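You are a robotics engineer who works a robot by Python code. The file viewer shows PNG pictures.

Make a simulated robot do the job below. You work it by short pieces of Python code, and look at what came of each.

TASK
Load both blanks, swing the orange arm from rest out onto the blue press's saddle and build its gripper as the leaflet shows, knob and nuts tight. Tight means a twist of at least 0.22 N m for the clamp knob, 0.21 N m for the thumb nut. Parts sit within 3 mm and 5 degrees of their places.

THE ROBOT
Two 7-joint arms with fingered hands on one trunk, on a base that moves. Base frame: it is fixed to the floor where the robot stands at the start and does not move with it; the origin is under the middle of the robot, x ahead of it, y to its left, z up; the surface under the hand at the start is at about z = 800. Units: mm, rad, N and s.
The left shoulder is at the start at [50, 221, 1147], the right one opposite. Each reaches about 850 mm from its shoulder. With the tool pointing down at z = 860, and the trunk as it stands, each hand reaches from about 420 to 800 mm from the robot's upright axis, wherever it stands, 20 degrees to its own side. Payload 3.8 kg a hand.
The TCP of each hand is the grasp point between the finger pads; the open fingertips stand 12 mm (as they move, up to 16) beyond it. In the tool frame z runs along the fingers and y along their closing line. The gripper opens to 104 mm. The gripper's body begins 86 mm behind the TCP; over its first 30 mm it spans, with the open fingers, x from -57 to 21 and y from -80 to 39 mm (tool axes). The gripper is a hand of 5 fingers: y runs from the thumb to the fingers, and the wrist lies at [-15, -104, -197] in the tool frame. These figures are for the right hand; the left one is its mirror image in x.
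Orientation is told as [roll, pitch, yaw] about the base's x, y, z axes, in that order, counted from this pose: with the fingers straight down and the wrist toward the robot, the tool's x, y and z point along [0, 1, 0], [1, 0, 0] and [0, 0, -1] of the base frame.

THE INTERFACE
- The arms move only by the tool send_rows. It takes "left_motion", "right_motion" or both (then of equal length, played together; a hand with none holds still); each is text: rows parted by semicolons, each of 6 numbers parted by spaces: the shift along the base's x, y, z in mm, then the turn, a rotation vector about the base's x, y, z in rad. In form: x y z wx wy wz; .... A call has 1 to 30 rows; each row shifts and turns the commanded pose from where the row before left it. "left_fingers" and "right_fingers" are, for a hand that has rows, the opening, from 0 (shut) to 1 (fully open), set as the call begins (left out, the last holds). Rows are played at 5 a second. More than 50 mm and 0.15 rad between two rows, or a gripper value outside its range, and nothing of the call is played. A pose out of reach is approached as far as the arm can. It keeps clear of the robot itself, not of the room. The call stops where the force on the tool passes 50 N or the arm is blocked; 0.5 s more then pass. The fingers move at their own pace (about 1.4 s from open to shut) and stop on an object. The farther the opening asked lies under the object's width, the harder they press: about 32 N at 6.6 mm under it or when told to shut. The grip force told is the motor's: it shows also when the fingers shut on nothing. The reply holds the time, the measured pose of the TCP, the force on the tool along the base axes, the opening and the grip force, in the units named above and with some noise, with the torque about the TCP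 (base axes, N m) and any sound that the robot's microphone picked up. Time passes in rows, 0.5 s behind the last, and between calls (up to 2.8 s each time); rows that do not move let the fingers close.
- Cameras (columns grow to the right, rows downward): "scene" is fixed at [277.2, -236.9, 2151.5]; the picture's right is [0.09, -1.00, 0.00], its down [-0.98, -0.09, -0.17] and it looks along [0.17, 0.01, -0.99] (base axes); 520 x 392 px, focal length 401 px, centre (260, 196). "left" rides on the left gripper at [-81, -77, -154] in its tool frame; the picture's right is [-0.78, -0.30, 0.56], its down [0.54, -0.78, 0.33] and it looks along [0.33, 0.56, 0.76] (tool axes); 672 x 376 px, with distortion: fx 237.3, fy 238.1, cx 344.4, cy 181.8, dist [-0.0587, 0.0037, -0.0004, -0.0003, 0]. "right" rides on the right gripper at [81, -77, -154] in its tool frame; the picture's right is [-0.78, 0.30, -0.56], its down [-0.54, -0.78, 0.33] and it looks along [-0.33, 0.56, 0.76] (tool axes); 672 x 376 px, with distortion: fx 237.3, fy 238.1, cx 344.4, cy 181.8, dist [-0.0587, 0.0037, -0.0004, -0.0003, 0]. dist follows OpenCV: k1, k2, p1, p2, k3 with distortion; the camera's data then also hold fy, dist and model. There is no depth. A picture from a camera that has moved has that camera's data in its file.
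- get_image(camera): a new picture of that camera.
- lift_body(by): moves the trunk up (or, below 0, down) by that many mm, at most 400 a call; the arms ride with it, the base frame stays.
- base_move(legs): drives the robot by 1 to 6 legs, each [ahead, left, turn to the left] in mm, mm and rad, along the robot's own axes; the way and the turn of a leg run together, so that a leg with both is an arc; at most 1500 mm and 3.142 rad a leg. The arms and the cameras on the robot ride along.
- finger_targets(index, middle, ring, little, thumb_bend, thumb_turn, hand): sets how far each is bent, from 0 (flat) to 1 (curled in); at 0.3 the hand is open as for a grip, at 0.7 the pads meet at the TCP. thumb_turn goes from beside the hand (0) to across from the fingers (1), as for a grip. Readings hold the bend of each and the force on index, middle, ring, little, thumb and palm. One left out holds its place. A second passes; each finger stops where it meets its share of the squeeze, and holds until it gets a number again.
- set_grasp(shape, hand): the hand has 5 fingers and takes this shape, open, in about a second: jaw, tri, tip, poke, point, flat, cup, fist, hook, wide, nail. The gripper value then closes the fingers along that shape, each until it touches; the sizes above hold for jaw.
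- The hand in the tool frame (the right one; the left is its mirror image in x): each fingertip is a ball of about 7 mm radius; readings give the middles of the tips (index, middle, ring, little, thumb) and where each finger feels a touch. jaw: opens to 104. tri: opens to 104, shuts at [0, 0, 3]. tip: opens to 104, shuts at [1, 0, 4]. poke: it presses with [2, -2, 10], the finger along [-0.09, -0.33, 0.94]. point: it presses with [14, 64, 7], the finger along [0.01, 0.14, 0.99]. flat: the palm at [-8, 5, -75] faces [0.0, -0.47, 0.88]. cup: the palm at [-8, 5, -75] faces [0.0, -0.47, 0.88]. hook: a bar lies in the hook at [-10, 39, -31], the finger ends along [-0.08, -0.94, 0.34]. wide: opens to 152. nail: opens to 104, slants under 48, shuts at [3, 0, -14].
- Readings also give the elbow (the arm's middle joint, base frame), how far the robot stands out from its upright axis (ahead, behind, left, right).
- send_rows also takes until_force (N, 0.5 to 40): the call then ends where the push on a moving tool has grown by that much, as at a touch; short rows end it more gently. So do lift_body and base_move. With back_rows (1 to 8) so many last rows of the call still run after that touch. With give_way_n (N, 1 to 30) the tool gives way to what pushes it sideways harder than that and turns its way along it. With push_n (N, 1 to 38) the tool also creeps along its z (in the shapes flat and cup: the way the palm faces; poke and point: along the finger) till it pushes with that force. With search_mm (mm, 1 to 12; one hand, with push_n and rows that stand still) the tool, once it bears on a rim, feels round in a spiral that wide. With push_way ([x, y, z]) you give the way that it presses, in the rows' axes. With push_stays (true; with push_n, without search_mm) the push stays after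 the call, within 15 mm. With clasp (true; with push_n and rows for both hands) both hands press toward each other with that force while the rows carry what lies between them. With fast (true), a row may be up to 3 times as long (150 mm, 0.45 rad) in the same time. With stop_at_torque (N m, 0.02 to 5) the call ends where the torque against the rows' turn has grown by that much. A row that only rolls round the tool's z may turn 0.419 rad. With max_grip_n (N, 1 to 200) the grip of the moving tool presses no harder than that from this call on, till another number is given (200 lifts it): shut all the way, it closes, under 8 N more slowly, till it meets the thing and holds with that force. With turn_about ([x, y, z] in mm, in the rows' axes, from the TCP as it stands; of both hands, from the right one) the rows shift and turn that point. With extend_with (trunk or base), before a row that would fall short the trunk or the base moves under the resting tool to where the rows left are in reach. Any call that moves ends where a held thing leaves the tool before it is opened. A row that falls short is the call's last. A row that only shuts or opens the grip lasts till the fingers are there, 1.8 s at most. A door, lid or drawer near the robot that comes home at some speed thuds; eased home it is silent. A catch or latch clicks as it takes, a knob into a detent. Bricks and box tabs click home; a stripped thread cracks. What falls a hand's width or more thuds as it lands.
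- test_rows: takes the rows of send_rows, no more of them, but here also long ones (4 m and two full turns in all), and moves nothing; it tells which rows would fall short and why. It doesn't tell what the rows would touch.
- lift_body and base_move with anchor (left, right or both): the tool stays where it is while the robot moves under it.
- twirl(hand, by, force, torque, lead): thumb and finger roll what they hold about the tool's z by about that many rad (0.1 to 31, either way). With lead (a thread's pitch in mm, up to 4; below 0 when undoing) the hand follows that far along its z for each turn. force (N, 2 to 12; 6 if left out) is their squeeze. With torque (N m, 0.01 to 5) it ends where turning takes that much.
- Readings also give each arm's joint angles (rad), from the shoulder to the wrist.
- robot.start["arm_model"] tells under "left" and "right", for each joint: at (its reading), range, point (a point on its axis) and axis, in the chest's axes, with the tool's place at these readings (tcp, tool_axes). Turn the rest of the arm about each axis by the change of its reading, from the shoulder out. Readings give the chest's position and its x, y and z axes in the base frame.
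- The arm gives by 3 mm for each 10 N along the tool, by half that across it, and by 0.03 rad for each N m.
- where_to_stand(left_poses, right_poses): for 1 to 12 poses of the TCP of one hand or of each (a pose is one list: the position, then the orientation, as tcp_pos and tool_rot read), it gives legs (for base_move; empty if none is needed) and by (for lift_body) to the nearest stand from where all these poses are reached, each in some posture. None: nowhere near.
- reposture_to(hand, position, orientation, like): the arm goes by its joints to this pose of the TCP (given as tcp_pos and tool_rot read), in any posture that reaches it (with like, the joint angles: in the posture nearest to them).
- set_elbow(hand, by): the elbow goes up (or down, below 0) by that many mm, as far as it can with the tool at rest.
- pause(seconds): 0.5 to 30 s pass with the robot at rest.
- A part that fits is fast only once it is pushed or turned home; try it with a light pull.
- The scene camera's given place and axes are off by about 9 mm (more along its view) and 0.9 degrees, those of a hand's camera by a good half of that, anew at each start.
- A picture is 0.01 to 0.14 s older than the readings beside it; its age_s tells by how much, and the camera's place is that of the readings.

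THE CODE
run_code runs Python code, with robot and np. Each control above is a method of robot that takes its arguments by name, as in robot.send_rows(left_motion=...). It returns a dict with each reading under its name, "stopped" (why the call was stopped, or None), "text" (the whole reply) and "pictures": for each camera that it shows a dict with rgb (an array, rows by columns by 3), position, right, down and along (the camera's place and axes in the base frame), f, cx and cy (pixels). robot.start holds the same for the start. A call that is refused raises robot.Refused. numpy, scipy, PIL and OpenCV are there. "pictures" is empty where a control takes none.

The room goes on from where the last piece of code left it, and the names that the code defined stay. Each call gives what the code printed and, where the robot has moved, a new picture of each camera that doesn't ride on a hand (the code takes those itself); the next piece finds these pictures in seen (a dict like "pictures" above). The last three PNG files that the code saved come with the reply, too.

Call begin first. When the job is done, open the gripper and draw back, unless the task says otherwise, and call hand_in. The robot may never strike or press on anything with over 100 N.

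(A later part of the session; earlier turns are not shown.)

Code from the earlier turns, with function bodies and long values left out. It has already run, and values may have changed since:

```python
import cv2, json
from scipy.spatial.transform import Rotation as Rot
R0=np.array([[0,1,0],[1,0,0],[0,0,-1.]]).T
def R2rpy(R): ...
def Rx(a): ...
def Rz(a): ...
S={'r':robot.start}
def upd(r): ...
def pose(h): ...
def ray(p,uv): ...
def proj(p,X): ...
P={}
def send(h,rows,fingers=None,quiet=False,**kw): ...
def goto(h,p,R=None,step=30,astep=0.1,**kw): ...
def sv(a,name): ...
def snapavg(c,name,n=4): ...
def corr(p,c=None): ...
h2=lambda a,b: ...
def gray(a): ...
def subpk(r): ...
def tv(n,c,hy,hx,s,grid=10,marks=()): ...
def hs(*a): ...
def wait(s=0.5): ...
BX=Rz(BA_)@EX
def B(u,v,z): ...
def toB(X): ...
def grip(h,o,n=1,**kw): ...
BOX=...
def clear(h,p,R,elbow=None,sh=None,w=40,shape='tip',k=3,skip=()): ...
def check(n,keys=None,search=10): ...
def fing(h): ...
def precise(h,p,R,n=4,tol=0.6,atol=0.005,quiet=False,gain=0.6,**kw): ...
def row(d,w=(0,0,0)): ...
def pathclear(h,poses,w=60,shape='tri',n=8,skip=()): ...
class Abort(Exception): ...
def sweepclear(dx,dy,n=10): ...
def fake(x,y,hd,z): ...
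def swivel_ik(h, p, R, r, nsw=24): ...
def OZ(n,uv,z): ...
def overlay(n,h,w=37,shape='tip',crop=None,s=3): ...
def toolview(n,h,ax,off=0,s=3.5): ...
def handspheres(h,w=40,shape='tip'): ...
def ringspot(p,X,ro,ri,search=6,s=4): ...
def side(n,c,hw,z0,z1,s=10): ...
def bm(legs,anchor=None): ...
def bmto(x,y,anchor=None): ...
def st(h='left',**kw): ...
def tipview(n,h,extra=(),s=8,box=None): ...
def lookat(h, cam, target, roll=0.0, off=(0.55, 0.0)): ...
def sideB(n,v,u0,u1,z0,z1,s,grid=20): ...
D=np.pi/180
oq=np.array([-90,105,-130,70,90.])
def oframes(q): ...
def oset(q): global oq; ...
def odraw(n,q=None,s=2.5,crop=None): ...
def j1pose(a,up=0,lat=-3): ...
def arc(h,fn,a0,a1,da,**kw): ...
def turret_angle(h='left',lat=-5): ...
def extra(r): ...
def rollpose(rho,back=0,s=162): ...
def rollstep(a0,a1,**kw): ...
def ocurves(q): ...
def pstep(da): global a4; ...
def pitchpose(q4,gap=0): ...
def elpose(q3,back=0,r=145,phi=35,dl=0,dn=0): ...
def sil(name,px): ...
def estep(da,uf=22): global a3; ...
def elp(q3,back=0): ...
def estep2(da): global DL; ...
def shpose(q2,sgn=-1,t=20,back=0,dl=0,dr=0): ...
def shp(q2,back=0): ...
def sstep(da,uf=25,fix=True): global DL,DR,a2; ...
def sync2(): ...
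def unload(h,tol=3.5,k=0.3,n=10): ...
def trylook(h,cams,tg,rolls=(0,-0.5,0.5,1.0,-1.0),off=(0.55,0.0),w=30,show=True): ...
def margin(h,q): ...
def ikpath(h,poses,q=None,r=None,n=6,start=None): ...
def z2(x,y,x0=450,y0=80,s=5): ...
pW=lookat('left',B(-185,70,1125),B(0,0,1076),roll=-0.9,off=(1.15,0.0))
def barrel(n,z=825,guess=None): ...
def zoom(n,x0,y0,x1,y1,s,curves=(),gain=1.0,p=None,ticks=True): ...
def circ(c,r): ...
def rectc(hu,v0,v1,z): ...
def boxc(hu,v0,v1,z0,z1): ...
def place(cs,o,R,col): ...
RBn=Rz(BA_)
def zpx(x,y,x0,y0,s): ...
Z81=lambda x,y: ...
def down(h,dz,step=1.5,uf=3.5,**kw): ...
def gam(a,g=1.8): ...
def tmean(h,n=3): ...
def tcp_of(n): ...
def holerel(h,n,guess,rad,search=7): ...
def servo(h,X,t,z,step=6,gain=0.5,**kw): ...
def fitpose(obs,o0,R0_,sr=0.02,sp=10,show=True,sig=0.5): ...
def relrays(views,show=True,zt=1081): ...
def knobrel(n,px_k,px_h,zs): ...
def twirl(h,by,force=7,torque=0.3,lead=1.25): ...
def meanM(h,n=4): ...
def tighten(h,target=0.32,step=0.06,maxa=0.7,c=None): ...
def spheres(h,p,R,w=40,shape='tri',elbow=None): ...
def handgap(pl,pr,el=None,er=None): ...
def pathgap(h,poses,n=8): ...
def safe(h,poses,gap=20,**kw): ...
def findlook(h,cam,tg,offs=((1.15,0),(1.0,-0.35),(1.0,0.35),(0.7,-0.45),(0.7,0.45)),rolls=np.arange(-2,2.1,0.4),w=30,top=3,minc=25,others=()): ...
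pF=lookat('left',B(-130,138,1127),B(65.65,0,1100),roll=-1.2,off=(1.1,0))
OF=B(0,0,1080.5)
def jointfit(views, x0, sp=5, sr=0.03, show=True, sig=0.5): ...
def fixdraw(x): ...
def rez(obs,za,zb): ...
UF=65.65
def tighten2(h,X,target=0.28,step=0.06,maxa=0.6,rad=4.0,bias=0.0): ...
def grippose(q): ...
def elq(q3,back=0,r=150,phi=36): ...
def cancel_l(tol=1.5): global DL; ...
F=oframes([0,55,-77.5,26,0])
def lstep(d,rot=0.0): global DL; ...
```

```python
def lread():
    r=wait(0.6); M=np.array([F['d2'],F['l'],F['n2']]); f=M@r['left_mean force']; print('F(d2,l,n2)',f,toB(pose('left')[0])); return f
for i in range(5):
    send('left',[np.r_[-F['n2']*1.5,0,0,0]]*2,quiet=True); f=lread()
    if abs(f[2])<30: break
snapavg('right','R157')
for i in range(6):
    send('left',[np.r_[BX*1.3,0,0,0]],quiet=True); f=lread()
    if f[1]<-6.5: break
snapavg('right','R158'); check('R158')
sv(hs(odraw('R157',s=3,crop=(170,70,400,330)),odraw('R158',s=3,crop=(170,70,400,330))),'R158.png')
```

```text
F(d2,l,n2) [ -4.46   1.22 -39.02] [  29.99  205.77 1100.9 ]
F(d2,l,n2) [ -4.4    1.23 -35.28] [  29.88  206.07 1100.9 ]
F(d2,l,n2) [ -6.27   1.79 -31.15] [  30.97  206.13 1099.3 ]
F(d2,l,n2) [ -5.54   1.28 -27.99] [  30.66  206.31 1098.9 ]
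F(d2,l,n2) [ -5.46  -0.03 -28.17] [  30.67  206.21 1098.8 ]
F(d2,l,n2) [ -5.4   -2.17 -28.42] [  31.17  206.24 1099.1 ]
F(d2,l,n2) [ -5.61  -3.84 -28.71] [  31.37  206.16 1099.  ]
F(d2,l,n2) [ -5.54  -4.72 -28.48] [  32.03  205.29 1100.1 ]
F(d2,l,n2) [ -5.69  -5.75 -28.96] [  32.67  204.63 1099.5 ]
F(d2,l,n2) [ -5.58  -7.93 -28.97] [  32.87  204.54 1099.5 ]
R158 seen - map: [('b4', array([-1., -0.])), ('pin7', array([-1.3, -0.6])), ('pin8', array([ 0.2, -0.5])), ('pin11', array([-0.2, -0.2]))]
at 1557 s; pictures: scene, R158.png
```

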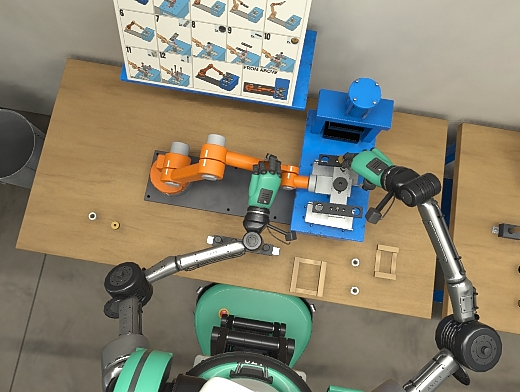

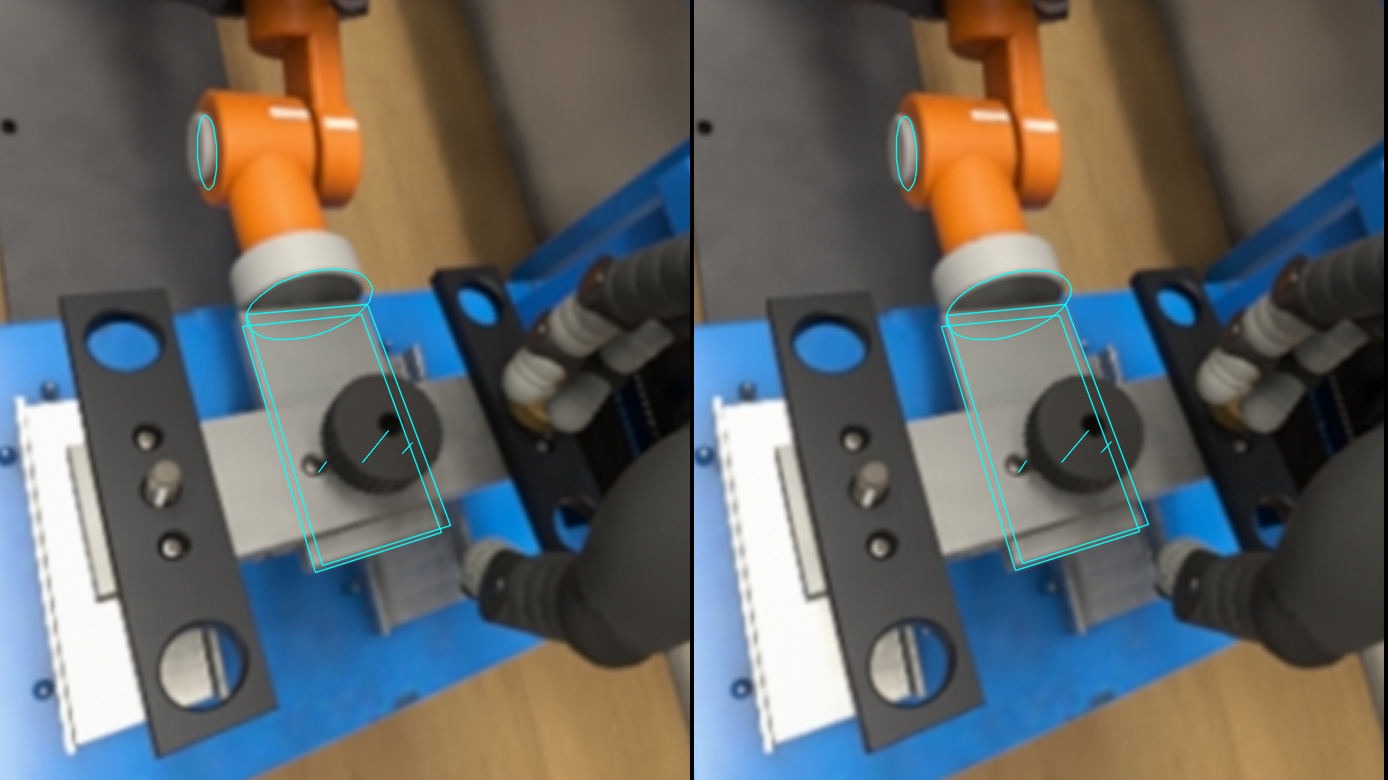

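```python
send('left',[np.r_[-BX*1.3,0,0,0]]*2,quiet=True); f=lread()
upd(robot.set_grasp(shape='poke',hand='right'))
def kpose(q4,gap=0):
    q=oq.copy(); q[3]=q4; F=oframes(q); R=Rz(0.8)@R0@Rx(-0.35)
    c=F['wr']+F['d3']*150+F['n3']*(33+7.3+gap)
    return c-R@np.array([1.7,0,3]),R
print(toB(kpose(31.9)[0]),toB(kpose(20)[0]),handgap(pose('left'),kpose(20),S['r']['left_elbow']))
safe('right',[kpose(31.9,25)],w=10,shape='tip',minc=5,skip=('knob','o_stud'))
r=goto('right',*kpose(31.9,-3),step=2,until_force=2.5); r=wait(0.6); print(toB(pose('right')[0]),r['right_mean force'],r['right_finger forces'])
snapavg('right','R159'); snapavg('left','L159'); sv(hs(odraw('R159',s=3,crop=(170,70,400,330)),odraw('L159',s=2.2,crop=(330,0,672,300))),'R159.png')
```

```text
F(d2,l,n2) [ -5.47  -5.2  -28.87] [  32.67  204.53 1099.4 ]
[   0.62   -0.25 1144.53] [   0.62  -11.78 1114.47] (140, 'finger', 'finger')
hand gap (125, 'finger', 'finger')
right [ 504.8 -447.1 1169.2] elbow [110.1, -729.8, 1279.9] [(56, 'o_pl0', 'thumb'), (57, 'o_pl1', 'thumb')]
t=1565.9 right pos [508.1, -449.8, 1140.9] rot [0.002, -0.345, 0.801] F [0.7, -0.5, 0.2] M [0.01, -0.05, 0.0] w 0.0 g 0.0 stop: None left_touch=[[-8.9, 8.7, -3.5], [7.9, 4.4, -1.0], None, None, [0.8, -28.7, -5.1]] right joints allow a turn about the tool's z of=[3.142, -2.618]
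[   1.45   -0.81 1140.8 ] [0.26, -0.18, 0.24] [0.0, 0.0, 0.0, 0.1, 0.1, 0.0]
at 1567 s; pictures: scene, R159.png
```

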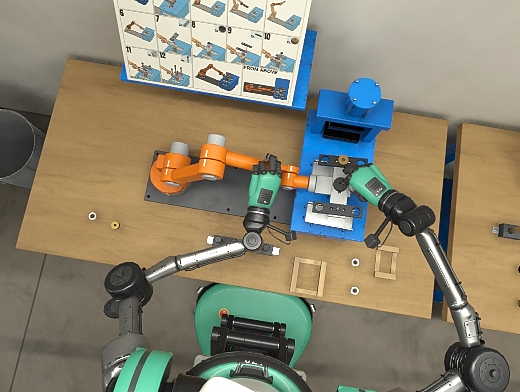

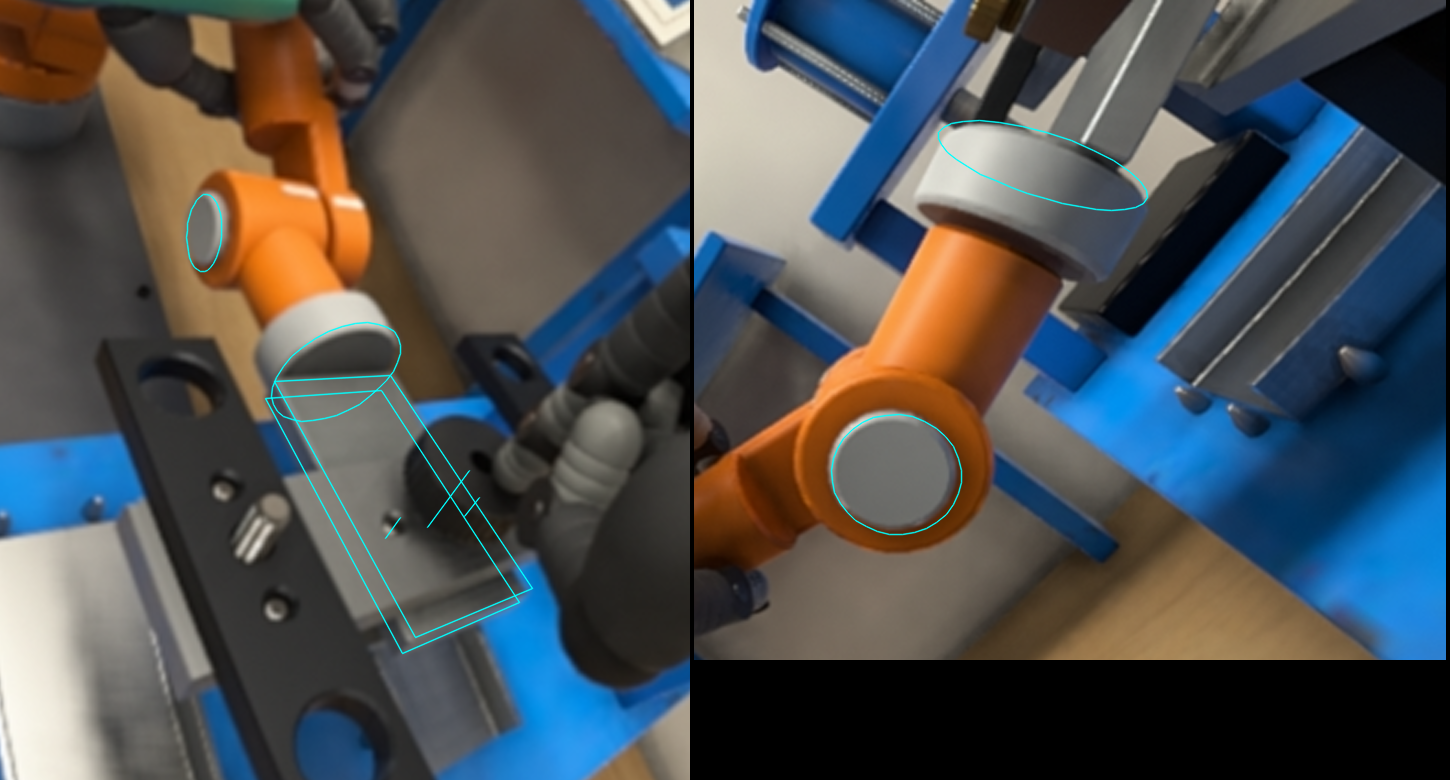

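```python
a4=31.9
kp=lambda a: kpose(a,-3)
for da in (3,3,2,1.5,1,0.7,0.7,0.7,0.7):
    r=arc('right',kp,a4,a4-da,0.8,until_force=5); a4-=da; s=r['stopped']; ex=extra(r); r=wait(0.6)
    print(round(a4,1),toB(pose('right')[0]),RBn.T@r['right_mean force'],r['right_finger forces'][0],'left',np.array([F['d2'],F['l'],F['n2']])@r['left_mean force'],s or '',ex or '')
    if s or r['right_mean force'][2]>3.5: break
oset([0,55,-75,20,0])
snapavg('right','R160'); snapavg('left','L160'); sv(hs(odraw('R160',s=3,crop=(170,70,400,330)),odraw('L160',s=2.2,crop=(330,0,672,300))),'R160.png')
```

```text
28.9 [   2.07   -4.38 1134.7 ] [0.71 0.23 0.98] 0.7 left [ -5.1   -4.33 -29.23]  
25.9 [   3.23   -7.12 1127.5 ] [-0.21  0.32  0.63] 0.9 left [ -5.22  -4.77 -29.  ]  
23.9 [   2.1    -9.99 1120.6 ] [-0.39 -0.11  0.39] 0.3 left [ -5.64  -4.73 -29.23]  
22.4 [   1.51  -10.13 1118.3 ] [0.43 0.08 0.52] 0.6 left [ -5.04  -4.88 -28.93]  
21.4 [   2.7   -13.26 1117.6 ] [-0.19 -0.21  1.72] 2.5 left [ -5.04  -4.26 -29.39]  
20.7 [   2.99  -13.04 1117.5 ] [0.03 0.54 5.14] 4.9 left [ -4.82  -3.97 -29.19]
at 1576 s; pictures: scene, R160.png
```

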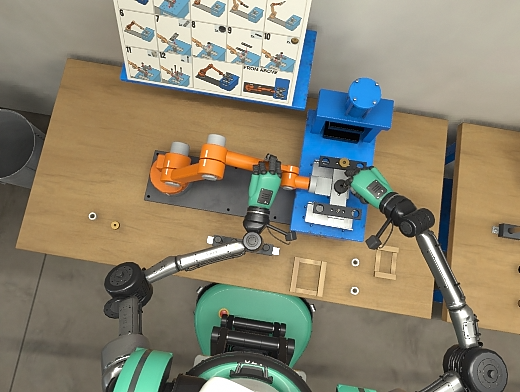

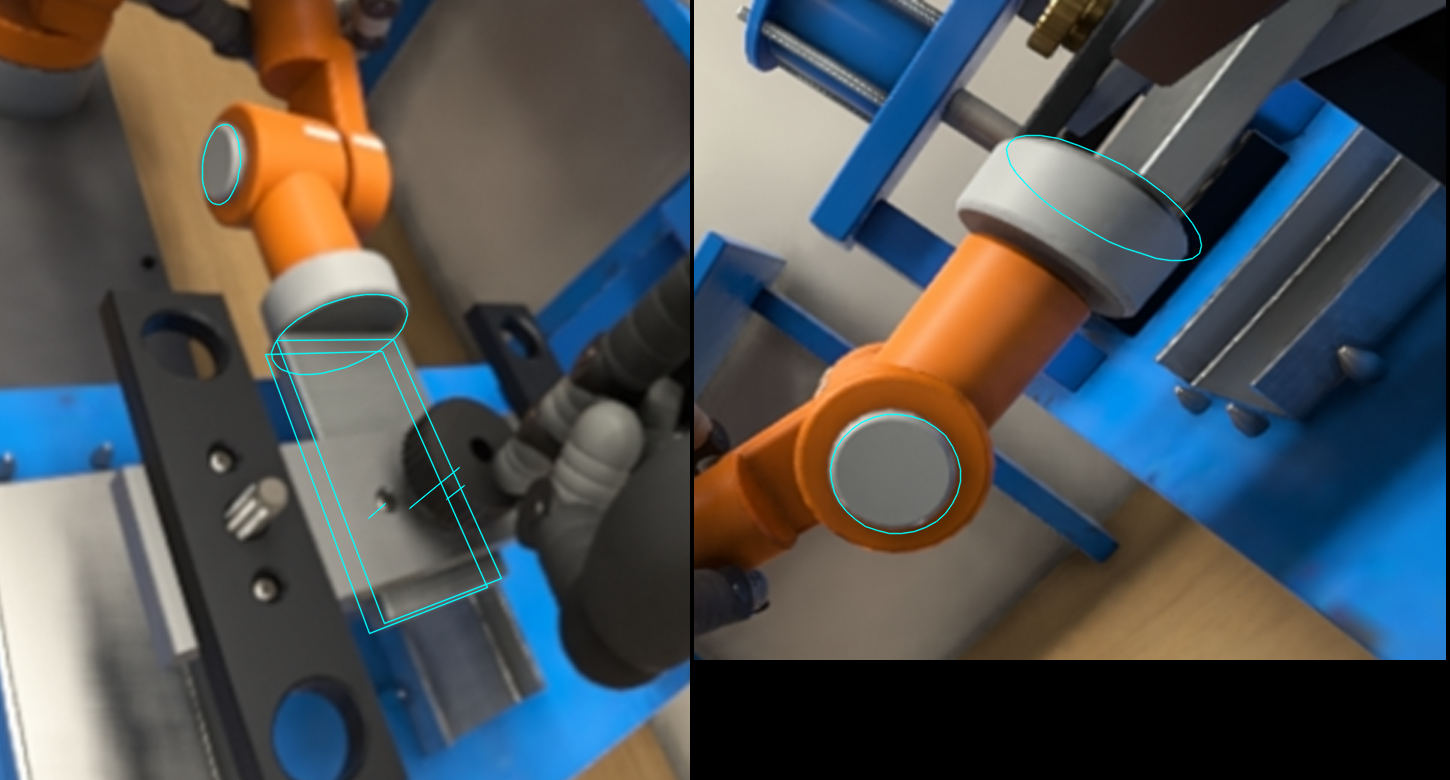

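```python
p,R=pose('right'); goto('right',p+[0,0,30],R,step=8,quiet=True)
pV1=(B(40,-10,1165),Rz(0.8)@R0); pV2=(B(-10,-130,1060),Rz(1.2)@R0@Rx(0.25))
safe('right',[pV1],w=10,shape='tip')
snapavg('right','R161'); check('R161'); sv(zoom('R161',40,80,400,376,3.8,gain=1.2),'z161.png')
for pp in [(B(-20,-140,1000),Rz(1.3)@R0),(B(0,-135,1010),Rz(1.5)@R0),(B(30,-140,990),Rz(1.5)@R0)]:
    print(clear('right',*pp,w=10,shape='tip'),ikpath('right',[(B(20,-150,1165),Rz(1.2)@R0),pp])[2])
```

```text
hand gap (140, 'finger', 'finger')
right [ 546.7 -460.4 1165.4] elbow [183.7, -674.1, 1301.4] [(59, 'cyl', 'knuckle'), (64, 'stB', 'finger')]
R161 seen - map: [('b4', array([-0.1,  0.2])), ('pin0', array([-0.7, -1.5])), ('pin8', array([-0.6,  0. ]))]
[(42, 'body', 'finger'), (43, 'bed', 'finger'), (45, 'blankA', 'finger')] 0.5031475137837262
[(34, 'railF', 'knuckle'), (49, 'body', 'finger'), (52, 'bed', 'finger')] 0.5031475137837262
[(33, 'bed', 'finger'), (33, 'body', 'finger'), (38, 'blankB', 'finger')] -1
at 1579 s; pictures: scene, z161.png
```

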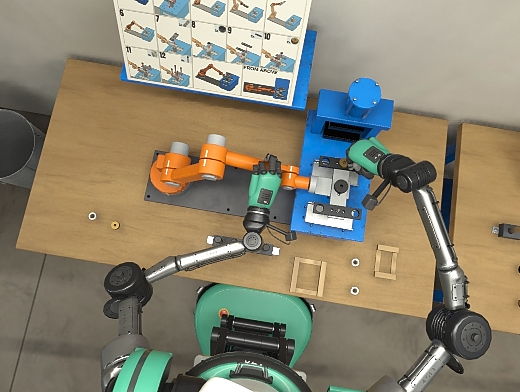

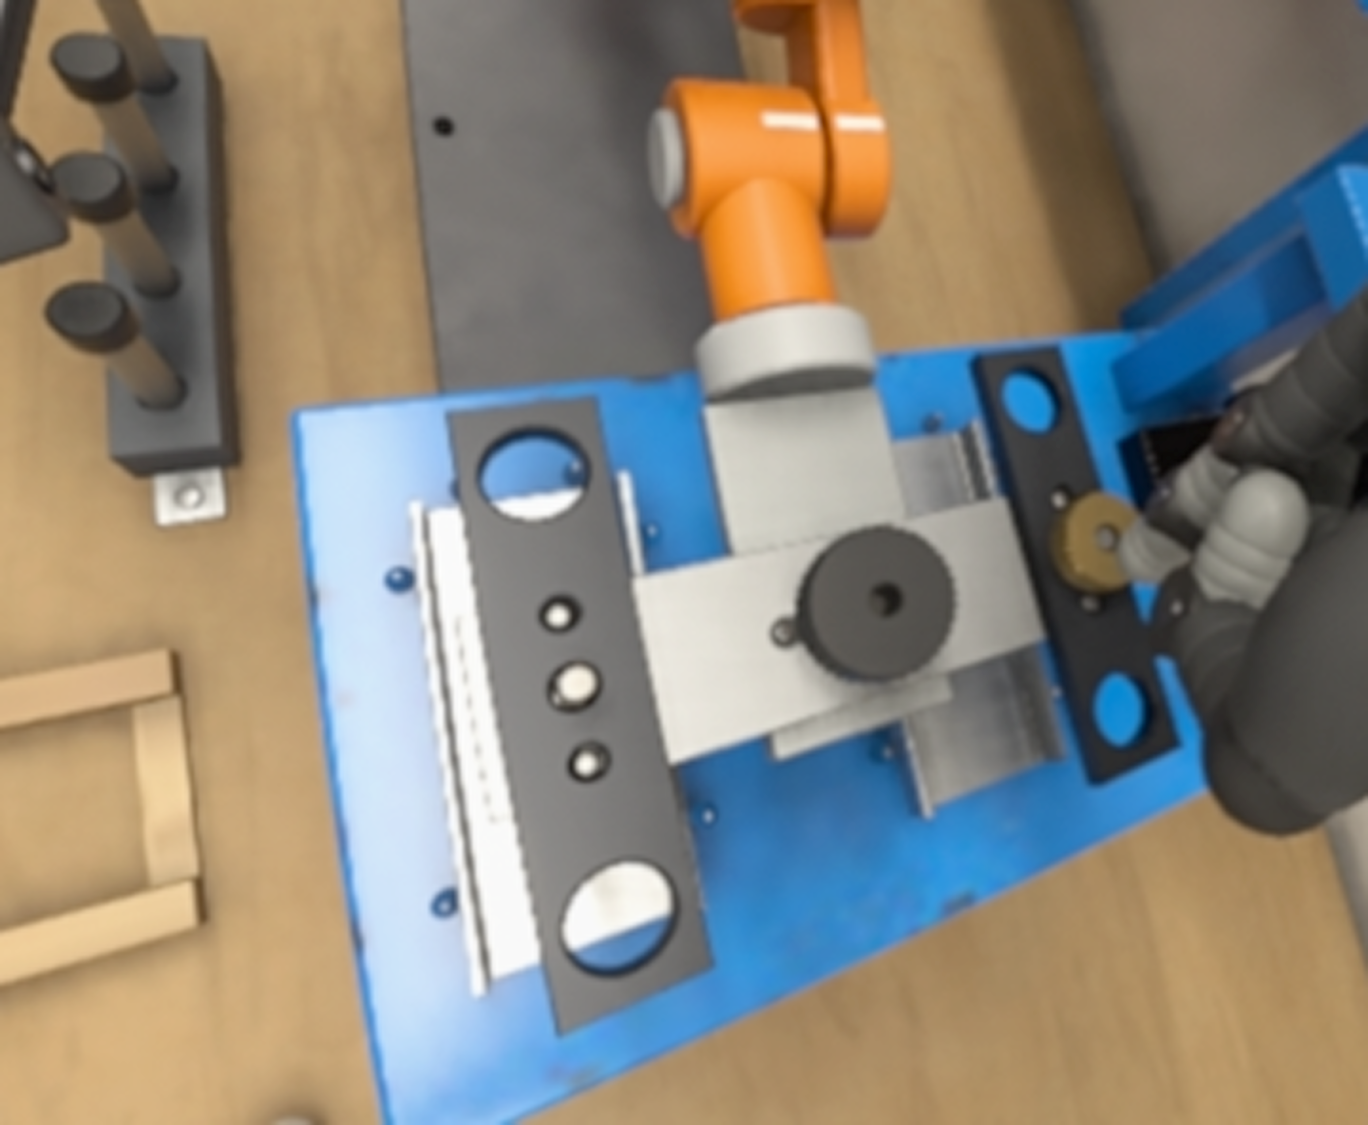

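```python
zr=(40,80,3.8)
obs=[('R161',l,zpx(*px,*zr)) for l,px in [((-UF-14.5,64,8),(447,411)),((-UF+14.5,64,8),(598,398)),((-UF,47.5,8),(534,473)),((-UF,16,8),(560,612)),((-UF,-16,8),(589,762)),((-UF,-47.5,8),(620,917)),((-UF-14.5,-64,8),(560,1036)),((-UF+14.5,-64,8),(713,965)),((0,0,24),(885,599)),((-18,0,0),(785,632)),((UF+14.5,64,8),(1060,346)),((UF,47.5,8),(1034,399)),((UF,0,24),(1108,537)),((UF,-47.5,8),(1125,707)),((UF+14.5,-64,8),(1181,746))]]
og,Rg=fitpose(obs,OF,RBn,sr=0.2,sp=20)
print('rot about u,v,z (deg)',Rot.from_matrix(RBn.T@Rg).as_rotvec()/D)
pV2=lookat('right',B(-25,-215,1085),B(0,0,1065),roll=1.6,off=(1.0,0))
cR=findlook('right',B(-25,-200,1080),B(0,0,1065),others=[pose('left')],minc=20)
cR2=findlook('right',B(-70,-170,1085),B(0,0,1065),others=[pose('left')],minc=20)
```

```text
bench [  -0.48    0.6  1083.56] +- [0.12 0.12 0.39] rot(mrad) [-3.47 15.49 14.86] res [-0.   0.4 -0.9 -0.5  0.3  0.2 -0.   0.3 -0.1  0.1  0.1 -0.2 -0.5 -0.4 -0.1  0.1  0.9 -0.3  0.8 -0.2 -0.2 -0.   0.2  0.2 -0.3  0.2  0.2  0.1 -0.1
 -0.1]
rot about u,v,z (deg) [-0.25  0.87  0.85]
   ((0.7, -0.45), -2.0, (26, 'blankA', 'finger'), (138, 'cam', 'finger'), 0.15) [-145.68  -53.28 1069.15] [2.82 1.08 1.47] [(-9, 'railN', 'finger')]
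   ((1.0, -0.35), 2.0, (61, 'railF', 'thumb'), (253, 'cam', 'cam'), 0.23) [ 100.25 -103.95 1138.45] [-0.94 -1.04  1.54] [(50, 'railF', 'thumb')]
   ((1.15, 0), 0.8, (55, 'colR', 'finger'), (251, 'cam', 'cam'), 0.16) [ 107.98 -114.94 1046.29] [ 0.81 -0.92 -0.07] [(18, 'railF', 'thumb')]
   ((1.0, -0.35), 1.2, (48, 'railF', 'finger'), (251, 'cam', 'cam'), 0.28) [ 109.56 -118.29 1049.09] [ 0.24 -0.95  0.44] [(21, 'railF', 'finger')]
at 1579 s; pictures: none, as the robot has not moved
```

```python
F=oframes([0,55,-75,20,0])
def track(n,ref,box):
    x0,y0,x1,y1=box; a=gray(P[ref]['rgb'])[y0:y1,x0:x1]; b=gray(P[n]['rgb'])[y0-10:y1+10,x0-10:x1+10]
    a=cv2.resize(a.astype(np.float32),None,fx=3,fy=3,interpolation=cv2.INTER_CUBIC); b=cv2.resize(b.astype(np.float32),None,fx=3,fy=3,interpolation=cv2.INTER_CUBIC)
    mx,dx,dy=subpk(cv2.matchTemplate(b,a,cv2.TM_CCOEFF_NORMED)); return np.array([dx,dy])/3
def rel(n,ref='R161'):
    bg=track(n,ref,(135,222,156,242)); return 'far rail',track(n,ref,(300,173,322,196))-track(n,ref,(270,186,290,200)),'knob',track(n,ref,(263,228,283,248))-bg,'wrist',track(n,ref,(236,104,276,122))-track(n,ref,(148,104,166,122))
def goforce(tg,n=8,tol=2.0,k=0.45):
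    for i in range(n):
        f=lread(); e=f-np.array(tg)
        if np.abs(e).max()<tol: break
        d=np.clip(e*k,-3,3); send('left',[np.r_[(F['d2']*d[0]+F['l']*d[1]+F['n2']*d[2])/2,0,0,0]]*2,quiet=True)
for tg in ((-8,-2,-20),(-11,-2,-12),(-14,-2,-8)):
    goforce(tg); snapavg('right','R162'); print(tg,rel('R162'))
```

```text
F(d2,l,n2) [ -6.44  -4.96 -28.6 ] [  32.69  204.33 1099.1 ]
F(d2,l,n2) [ -7.3   -2.28 -26.  ] [  31.99  204.19 1098.4 ]
F(d2,l,n2) [ -7.34  -1.1  -23.49] [  32.3   204.11 1097.6 ]
F(d2,l,n2) [ -7.39  -2.53 -22.61] [  32.82  205.44 1095.3 ]
F(d2,l,n2) [ -7.78  -0.86 -22.72] [  32.51  205.52 1094.8 ]
F(d2,l,n2) [ -7.94  -2.08 -21.07] [  31.76  206.38 1094.1 ]
(-8, -2, -20) ('far rail', array([0.06, 0.12], dtype=float32), 'knob', array([ 0.5 , -0.07], dtype=float32), 'wrist', array([0.43, 0.11], dtype=float32))
F(d2,l,n2) [ -7.4   -2.27 -21.33] [  31.76  206.38 1094.1 ]
F(d2,l,n2) [ -8.59  -2.3  -18.67] [  30.96  206.43 1091.9 ]
F(d2,l,n2) [ -8.84  -0.58 -16.5 ] [  32.12  205.4  1090.6 ]
F(d2,l,n2) [ -8.67   0.19 -16.82] [  32.23  205.31 1088.2 ]
F(d2,l,n2) [-10.57  -0.61 -14.73] [  33.84  205.2  1087.7 ]
F(d2,l,n2) [ -9.83   0.23 -12.44] [  33.84  205.2  1087.5 ]
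F(d2,l,n2) [-11.14  -2.3  -13.13] [  33.95  205.01 1087.4 ]
(-11, -2, -12) ('far rail', array([-0.14,  0.72], dtype=float32), 'knob', array([-0.11,  0.49], dtype=float32), 'wrist', array([0.43, 0.87], dtype=float32))
F(d2,l,n2) [-11.05  -2.26 -13.11] [  33.95  205.01 1087.3 ]
F(d2,l,n2) [-12.68  -2.14 -10.33] [  34.21  203.92 1085.9 ]
F(d2,l,n2) [-13.3   -2.13  -8.51] [  34.22  203.82 1085.8 ]
(-14, -2, -8) ('far rail', array([-0.15,  0.82], dtype=float32), 'knob', array([-0.33,  0.5 ], dtype=float32), 'wrist', array([0.54, 1.25], dtype=float32))
at 1596 s; pictures: scene
```

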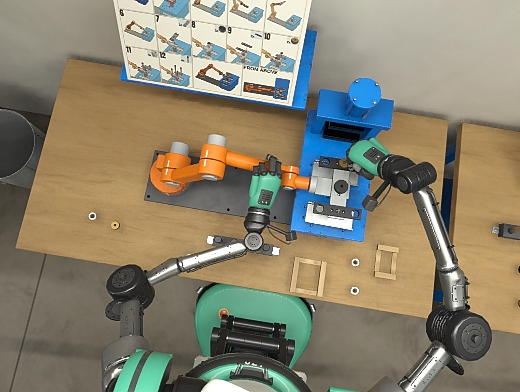

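```python
goforce((-5,-1,-4),tol=2.5)
r=grip('left',0.0,n=2,max_grip_n=15); lread(); r=grip('left',0.6,n=5); fing('left')
p,R=pose('left'); goto('left',p-R[:,2]*70,R,step=10,quiet=True)
BOX['railN']=([-80.5,-64,1080],[-51,64,1089])
grip('left',0.3,n=3)
safe('right',[(B(20,-90,1190),Rz(0.8)@R0)],w=10,shape='tip')
pS=lookat('left',B(-150,125,1075),B(0,10,1062),roll=-1.1,off=(1.0,0)); print(clear('left',*pS,w=30,shape='tri'),toB(pS[0]))
p,R=pose('left'); safe('left',[(p+[-20,0,50],R),pW],w=30)
snapavg('left','L163'); sv(hs(zoom('L104',470,100,672,330,3.5,gain=1.3),zoom('L163',470,100,672,330,3.5,gain=1.3)),'z163.png')
```

```text
F(d2,l,n2) [-13.22  -1.88  -8.76] [  34.22  203.82 1085.8 ]
F(d2,l,n2) [-9.33  0.4  -5.68] [  33.91  204.   1085.5 ]
F(d2,l,n2) [-6.31  0.14 -4.97] [  33.41  205.58 1085.5 ]
F(d2,l,n2) [-6.11 -0.33 -4.7 ] [  33.14  205.16 1085.6 ]
left w 61.9 g 0.0 ff [0.1, 0.0, 7.1, 0.1, 0.0, 0.0] tips [[-9.1, 38.0, 3.7], [8.5, 38.0, 4.4], [-0.2, -38.6, 2.8]] F [-4.09, -0.41, 2.34] M [0.1, -0.11, 0.16] left_touch=[None, None, [27.4, 1.9, -30.0], None, None]
hand gap (152, 'finger', 'finger')
right [ 523.4 -537.9 1188.5] elbow [153.7, -698.2, 1305.7] [(93, 'cyl', 'knuckle'), (101, 'railF', 'finger')]
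[(-9, 'o_wr', 'thumb'), (3, 'o_fore', 'thumb'), (3, 'o_link', 'thumb')] [  33.67  142.31 1121.6 ]
hand gap (162, 'finger', 'finger')
left [ 472.7 -261.2 1176.3] elbow [180.3, 67.7, 1126.8] [(87, 'o_fore', 'thumb'), (89, 'o_wr', 'thumb')]
left [ 504.9 -310.1 1171.3] elbow [184.3, 47.5, 1120.5] [(46, 'o_wr', 'thumb'), (59, 'o_fore', 'thumb')]
at 1614 s; pictures: scene, z163.png
```

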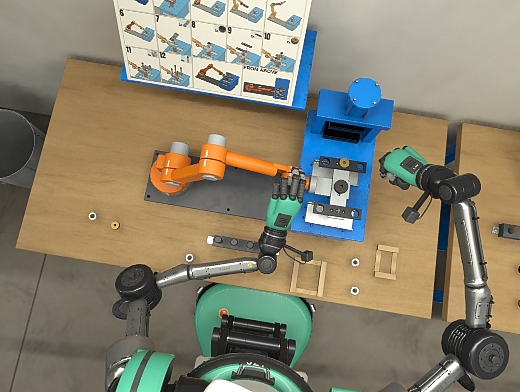

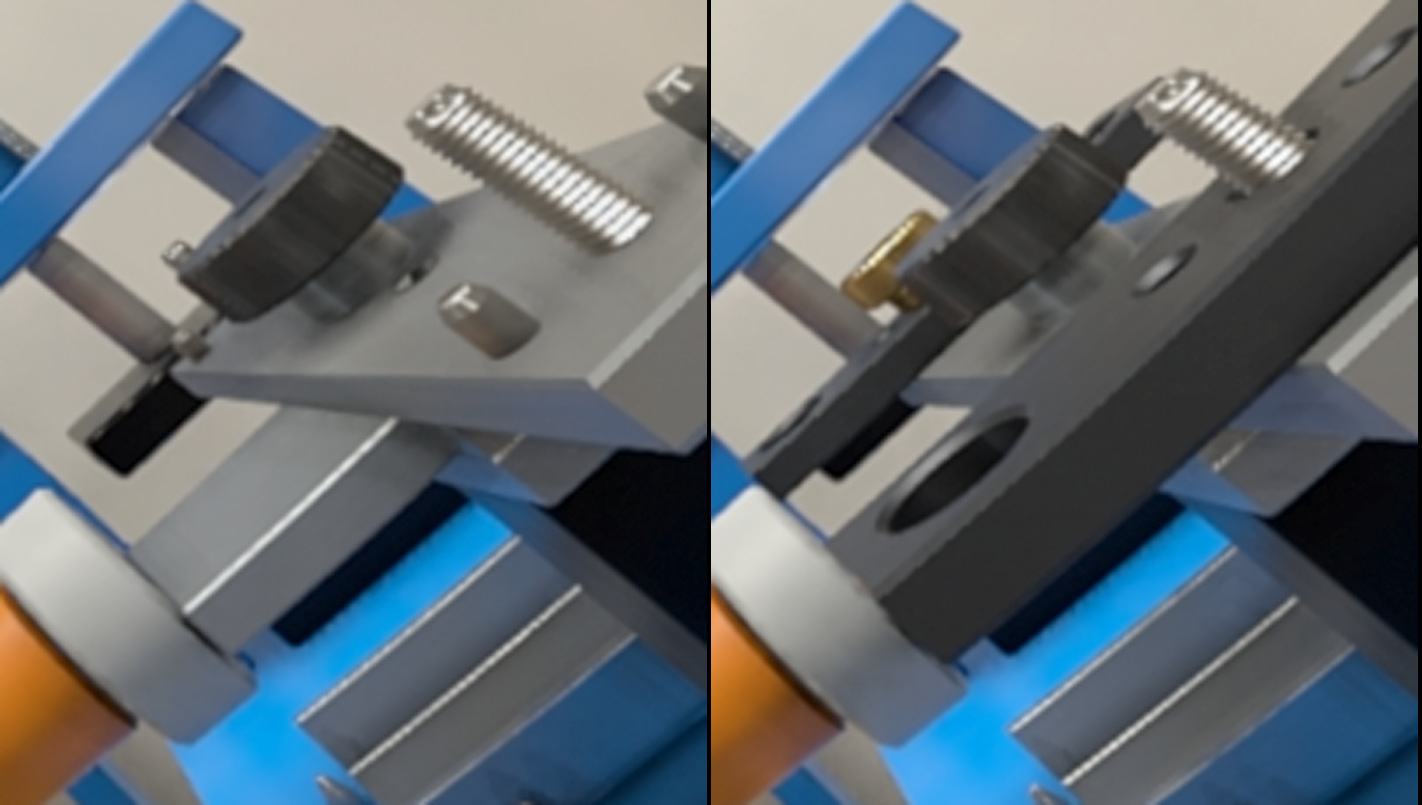

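```python
CL={}
for cam in ((-130,110,1055),(-110,140,1050),(-150,60,1055)):
    print(cam); CL[cam]=findlook('left',B(*cam),B(-20,20,1061),others=[pose('right')],minc=22,rolls=np.arange(-3,3.1,0.4),top=2)
for cam in ((-60,-150,1062),(-100,-130,1060),(-20,-170,1063)):
    print(cam); CL[cam]=findlook('right',B(*cam),B(0,-20,1061),others=[pose('left')],minc=22,rolls=np.arange(-3,3.1,0.4),top=2)
```

```text
(-130, 110, 1055)
   ((1.15, 0), -2.6, (54, 'bed', 'cam'), (118, 'finger', 'thumb'), 0.79) [ -94.49  -31.56 1177.09] [ 2.03  0.2  -2.16] [(38, 'bed', 'cam')]
   ((0.7, -0.45), -2.6, (53, 'bed', 'cam'), (89, 'finger', 'finger'), 0.83) [   5.27   76.83 1184.64] [ 1.75 -0.45 -1.7 ] [(46, 'o_wr', 'thumb')]
(-110, 140, 1050)
   ((1.15, 0), -3.0, (58, 'o_wr', 'cam'), (159, 'thumb', 'finger'), 0.6) [-131.39  -19.92 1150.87] [ 2.1   0.44 -2.37] [(22, 'bed', 'cam')]
   ((1.15, 0), -2.6, (56, 'bed', 'cam'), (136, 'thumb', 'finger'), 0.65) [ -73.55   27.91 1199.37] [ 2.01 -0.17 -2.43] [(44, 'bed', 'cam')]
(-150, 60, 1055)
   ((1.15, 0), -1.8, (57, 'bed', 'cam'), (83, 'finger', 'finger'), 0.7) [ -40.32   23.28 1206.09] [ 1.94 -0.41 -1.79] [(46, 'o_wr', 'thumb')]
   ((1.0, -0.35), -2.2, (57, 'bed', 'cam'), (76, 'finger', 'finger'), 0.61) [ -44.2    20.48 1208.13] [ 2.03 -0.2  -1.56] [(46, 'o_wr', 'thumb')]
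(-60, -150, 1062)
   ((0.7, -0.45), 2.6, (51, 'railF', 'thumb'), (167, 'finger', 'finger'), 0.27) [  88.76  -73.61 1152.78] [-1.4  -0.72  1.85] [(51, 'railF', 'thumb')]
   ((1.0, -0.35), 2.2, (54, 'railF', 'thumb'), (196, 'finger', 'finger'), 0.17) [  97.55  -90.55 1150.59] [-1.34 -1.02  1.86] [(54, 'railF', 'thumb')]
(-100, -130, 1060)
   ((1.0, -0.35), 2.6, (58, 'railN', 'cam'), (107, 'finger', 'finger'), 0.82) [ -24.7   -38.46 1208.85] [-1.99 -0.19  1.96] [(58, 'railN', 'cam')]
   ((0.7, -0.45), 2.2, (56, 'railN', 'cam'), (182, 'cam', 'cam'), 0.64) [  71.31 -109.34 1140.2 ] [-1.29 -0.81  1.47] [(56, 'railN', 'cam')]
(-20, -170, 1063)
   ((0.7, -0.45), 3.0, (53, 'railF', 'thumb'), (151, 'finger', 'finger'), 0.27) [  87.65  -50.76 1164.98] [-1.5  -0.62  2.21] [(53, 'railF', 'thumb')]
   ((1.0, -0.35), 3.0, (84, 'bed', 'cam'), (144, 'finger', 'finger'), 0.09) [  36.33  -55.18 1203.89] [-1.84 -0.48  2.52] [(84, 'bed', 'cam')]
at 1614 s; pictures: none, as the robot has not moved
```

```python
pLow=lookat('left',B(-135,115,1056),B(-20,20,1061),roll=-2.3,off=(0.85,-0.2)); q,pts,mm=ikpath('left',[pLow]); print(toB(pLow[0]),R2rpy(pLow[1]),mm,pts[3],clear('left',*pLow,pts[3],pts[1],w=30,shape='tri'))
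safe('left',[pLow],w=30)
snapavg('left','L164'); sv(cv2.resize(P['L164']['rgb'],None,fx=2,fy=2,interpolation=cv2.INTER_CUBIC),'L164.png')
c=proj(corr('L164'),B(-15,20,1061)).astype(int); sv(zoom('L164',c[0]-60,max(c[1]-60,0),min(c[0]+60,672),c[1]+60,8,gain=1.5),'z164.png')
```

```text
[  -8.4    63.06 1188.22] [ 1.76 -0.53 -1.93] 0.6972655688707934 [ 228.17   58.5  1182.95] [(55, 'bed', 'cam'), (59, 'railN', 'thumb'), (65, 'blankA', 'cam')]
hand gap (90, 'finger', 'finger')
left [ 501.5 -387.4 1187.4] elbow [227.8, 55.3, 1182.4] [(55, 'bed', 'cam'), (58, 'railN', 'thumb')]
at 1617 s; pictures: scene, L164.png, z164.png
```

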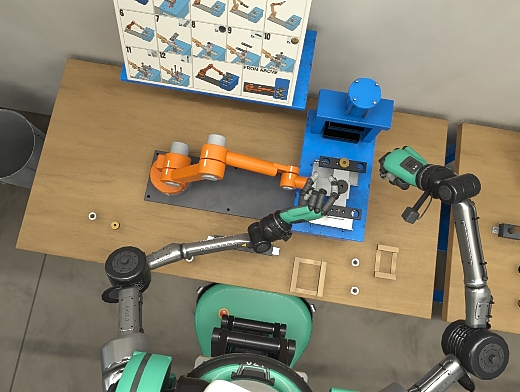

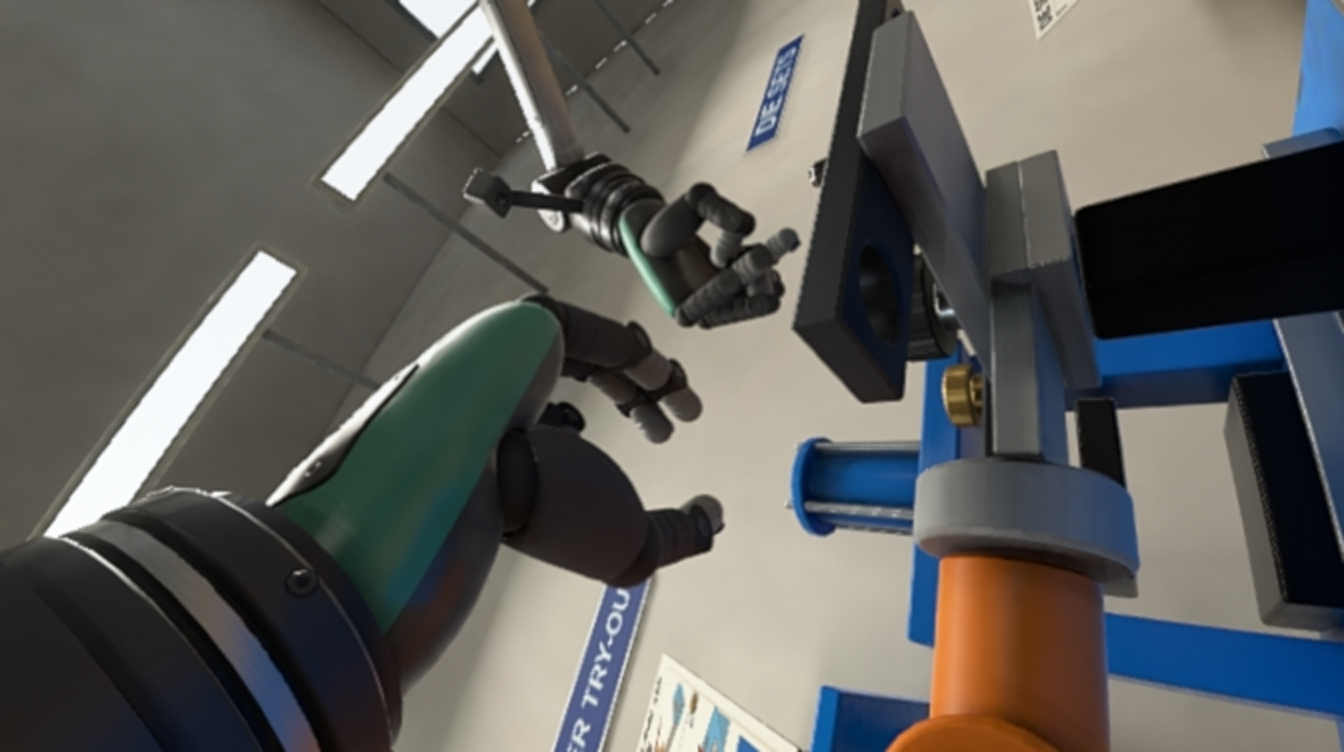

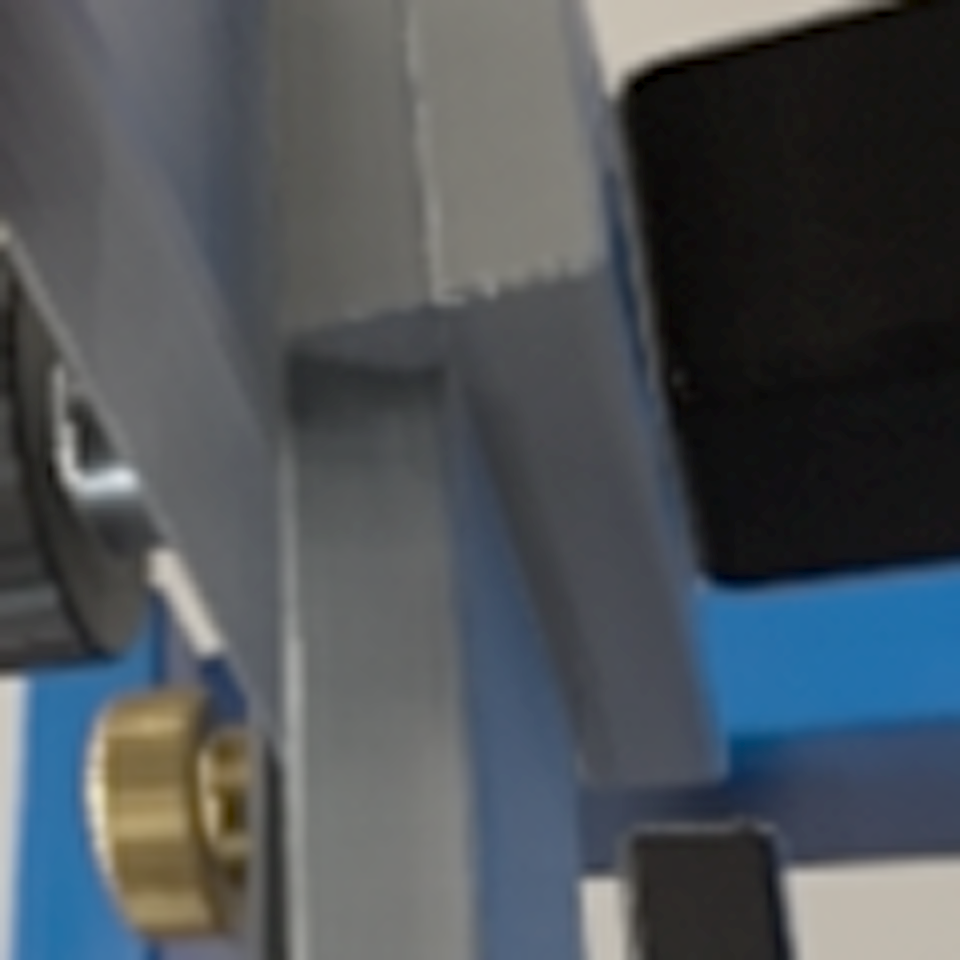

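```python
def edgez(n,sad,edges):
    o,R=fitpose([(n,l,px) for l,px in sad],B(0,0,1061),RBn,sr=0.004,sp=5)
    for nm,px in edges:
        c,d=ray(corr(n),px); c=R.T@(c-o); d=R.T@d; k=(-24-c[0])/d[0]; print('  ',nm,c+d*k)
z4=(c[0]-60,max(c[1]-60,0),8)
edgez('L164',[((-31,19.6,8),zpx(283,345,*z4)),((-32,19.6,0),zpx(440,303,*z4)),((-32,19.6,-8.7),zpx(600,268,*z4)),((32,19.6,-8.7),zpx(727,778,*z4)),((-31,-19.6,8),h2(987,172)),((-32,-19.6,0),h2(1020,162)),((-32,-19.6,-8.7),h2(1058,151))],
   [('top',zpx(288,440,*z4)),('top',zpx(297,940,*z4)),('bottom',zpx(447,400,*z4)),('bottom',zpx(472,940,*z4))])
z7=(450,80,5)
edgez('L72',[((-31,19.6,8),zpx(606,600,*z7)),((-32,19.6,0),zpx(754,636,*z7)),((-32,19.6,-8.7),zpx(912,682,*z7)),((-31,-19.6,8),zpx(649,137,*z7)),((-32,-19.6,0),zpx(777,168,*z7)),((-32,-19.6,-8.7),zpx(912,192,*z7))],
   [('top',zpx(517,620,*z7)),('top',zpx(452,1030,*z7)),('bottom',zpx(657,680,*z7)),('bottom',zpx(612,1030,*z7))])
```

```text
bench [  -2.15    0.02 1060.48] +- [0.52 0.55 0.12] rot(mrad) [ 4.96  2.99 -0.94] res [ 1.3 -0.1 -0.7  0.1  0.6 -0.  -0.6  0.6  1.1  1.  -0.4 -0.4 -1.4 -0.9]
   top [-24.    21.68   9.98]
   top [-24.    57.58   9.83]
   bottom [-24.    20.81   0.82]
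   bottom [-24.    57.96   1.17]
bench [  -2.62    0.37 1063.7 ] +- [0.35 0.36 0.26] rot(mrad) [-3.71 -2.51  4.95] res [-0.3  0.5 -0.1  0.  -0.5 -0.3  0.3  2.   0.4 -1.3  0.3 -0.7]
   top [-24.    18.97   9.98]
   top [-24.    48.26   9.69]
   bottom [-24.    20.44   0.99]
   bottom [-24.    44.73   0.93]
at 1617 s; pictures: none, as the robot has not moved
```

```python
safe('left',[(B(-20,150,1200),pF[1]),pF],w=30)
upd(robot.set_grasp(shape='tip',hand='right')); grip('right',0.36,n=5)
RT=Rz(0.75)@R0
safe('right',[(B(UF-5,-10,1165),RT),(B(UF,0.8,1135),RT)],w=40,shape='tip')
X,t=holerel('right','R165',B(UF,0.8,1105),4.0,5)
servo('right',X,t,1118,gain=0.6,step=6,until_force=4)
X,t=holerel('right','R166',X,4.0,4)
servo('right',X,t,1104.0,gain=0.5,step=4,until_force=4)
X,t=holerel('right','R167',X,4.0,4); print(pose('right')[1].T@(X-t))
snapavg('left','L167')
sv(hs(zoom('L167',530,140,620,220,9,gain=1.4),tv('R167',np.r_[t[:2],1105],25,25,10,marks=[(t[0],t[1],0,13)])),'z167.png')
```

```text
hand gap (98, 'finger', 'finger')
left [ 494.8 -295.5 1199.3] elbow [182.0, 108.3, 1159.2] [(74, 'o_wr', 'thumb'), (76, 'o_fore', 'thumb')]
left [ 564.9 -293.3 1191.2] elbow [204.4, 81.6, 1163.7] [(47, 'o_fore', 'thumb'), (63, 'o_wr', 'thumb')]
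hand gap (103, 'finger', 'finger')
right [ 568.5 -461.4 1164.2] elbow [199.7, -652.5, 1304.4] [(36, 'cyl', 'knuckle'), (64, 'frame', 'knuckle')]
right [ 571.5 -451.7 1135.7] elbow [199.1, -650.9, 1286.7] [(35, 'cyl', 'knuckle'), (46, 'stB', 'finger')]
R165 score 0.98 hole [ 573.66 -450.61 1105.  ] minus TCP [  2.16   1.09 -30.7 ]
R166 score 0.97 hole [ 572.6  -452.29 1105.  ] minus TCP [  0.2   -0.09 -13.6 ]
R167 score 0.93 hole [ 574.18 -451.46 1105.  ] minus TCP [2.38 0.74 0.6 ]
[-1.07  2.25 -0.58]
at 1629 s; pictures: scene, z167.png
```

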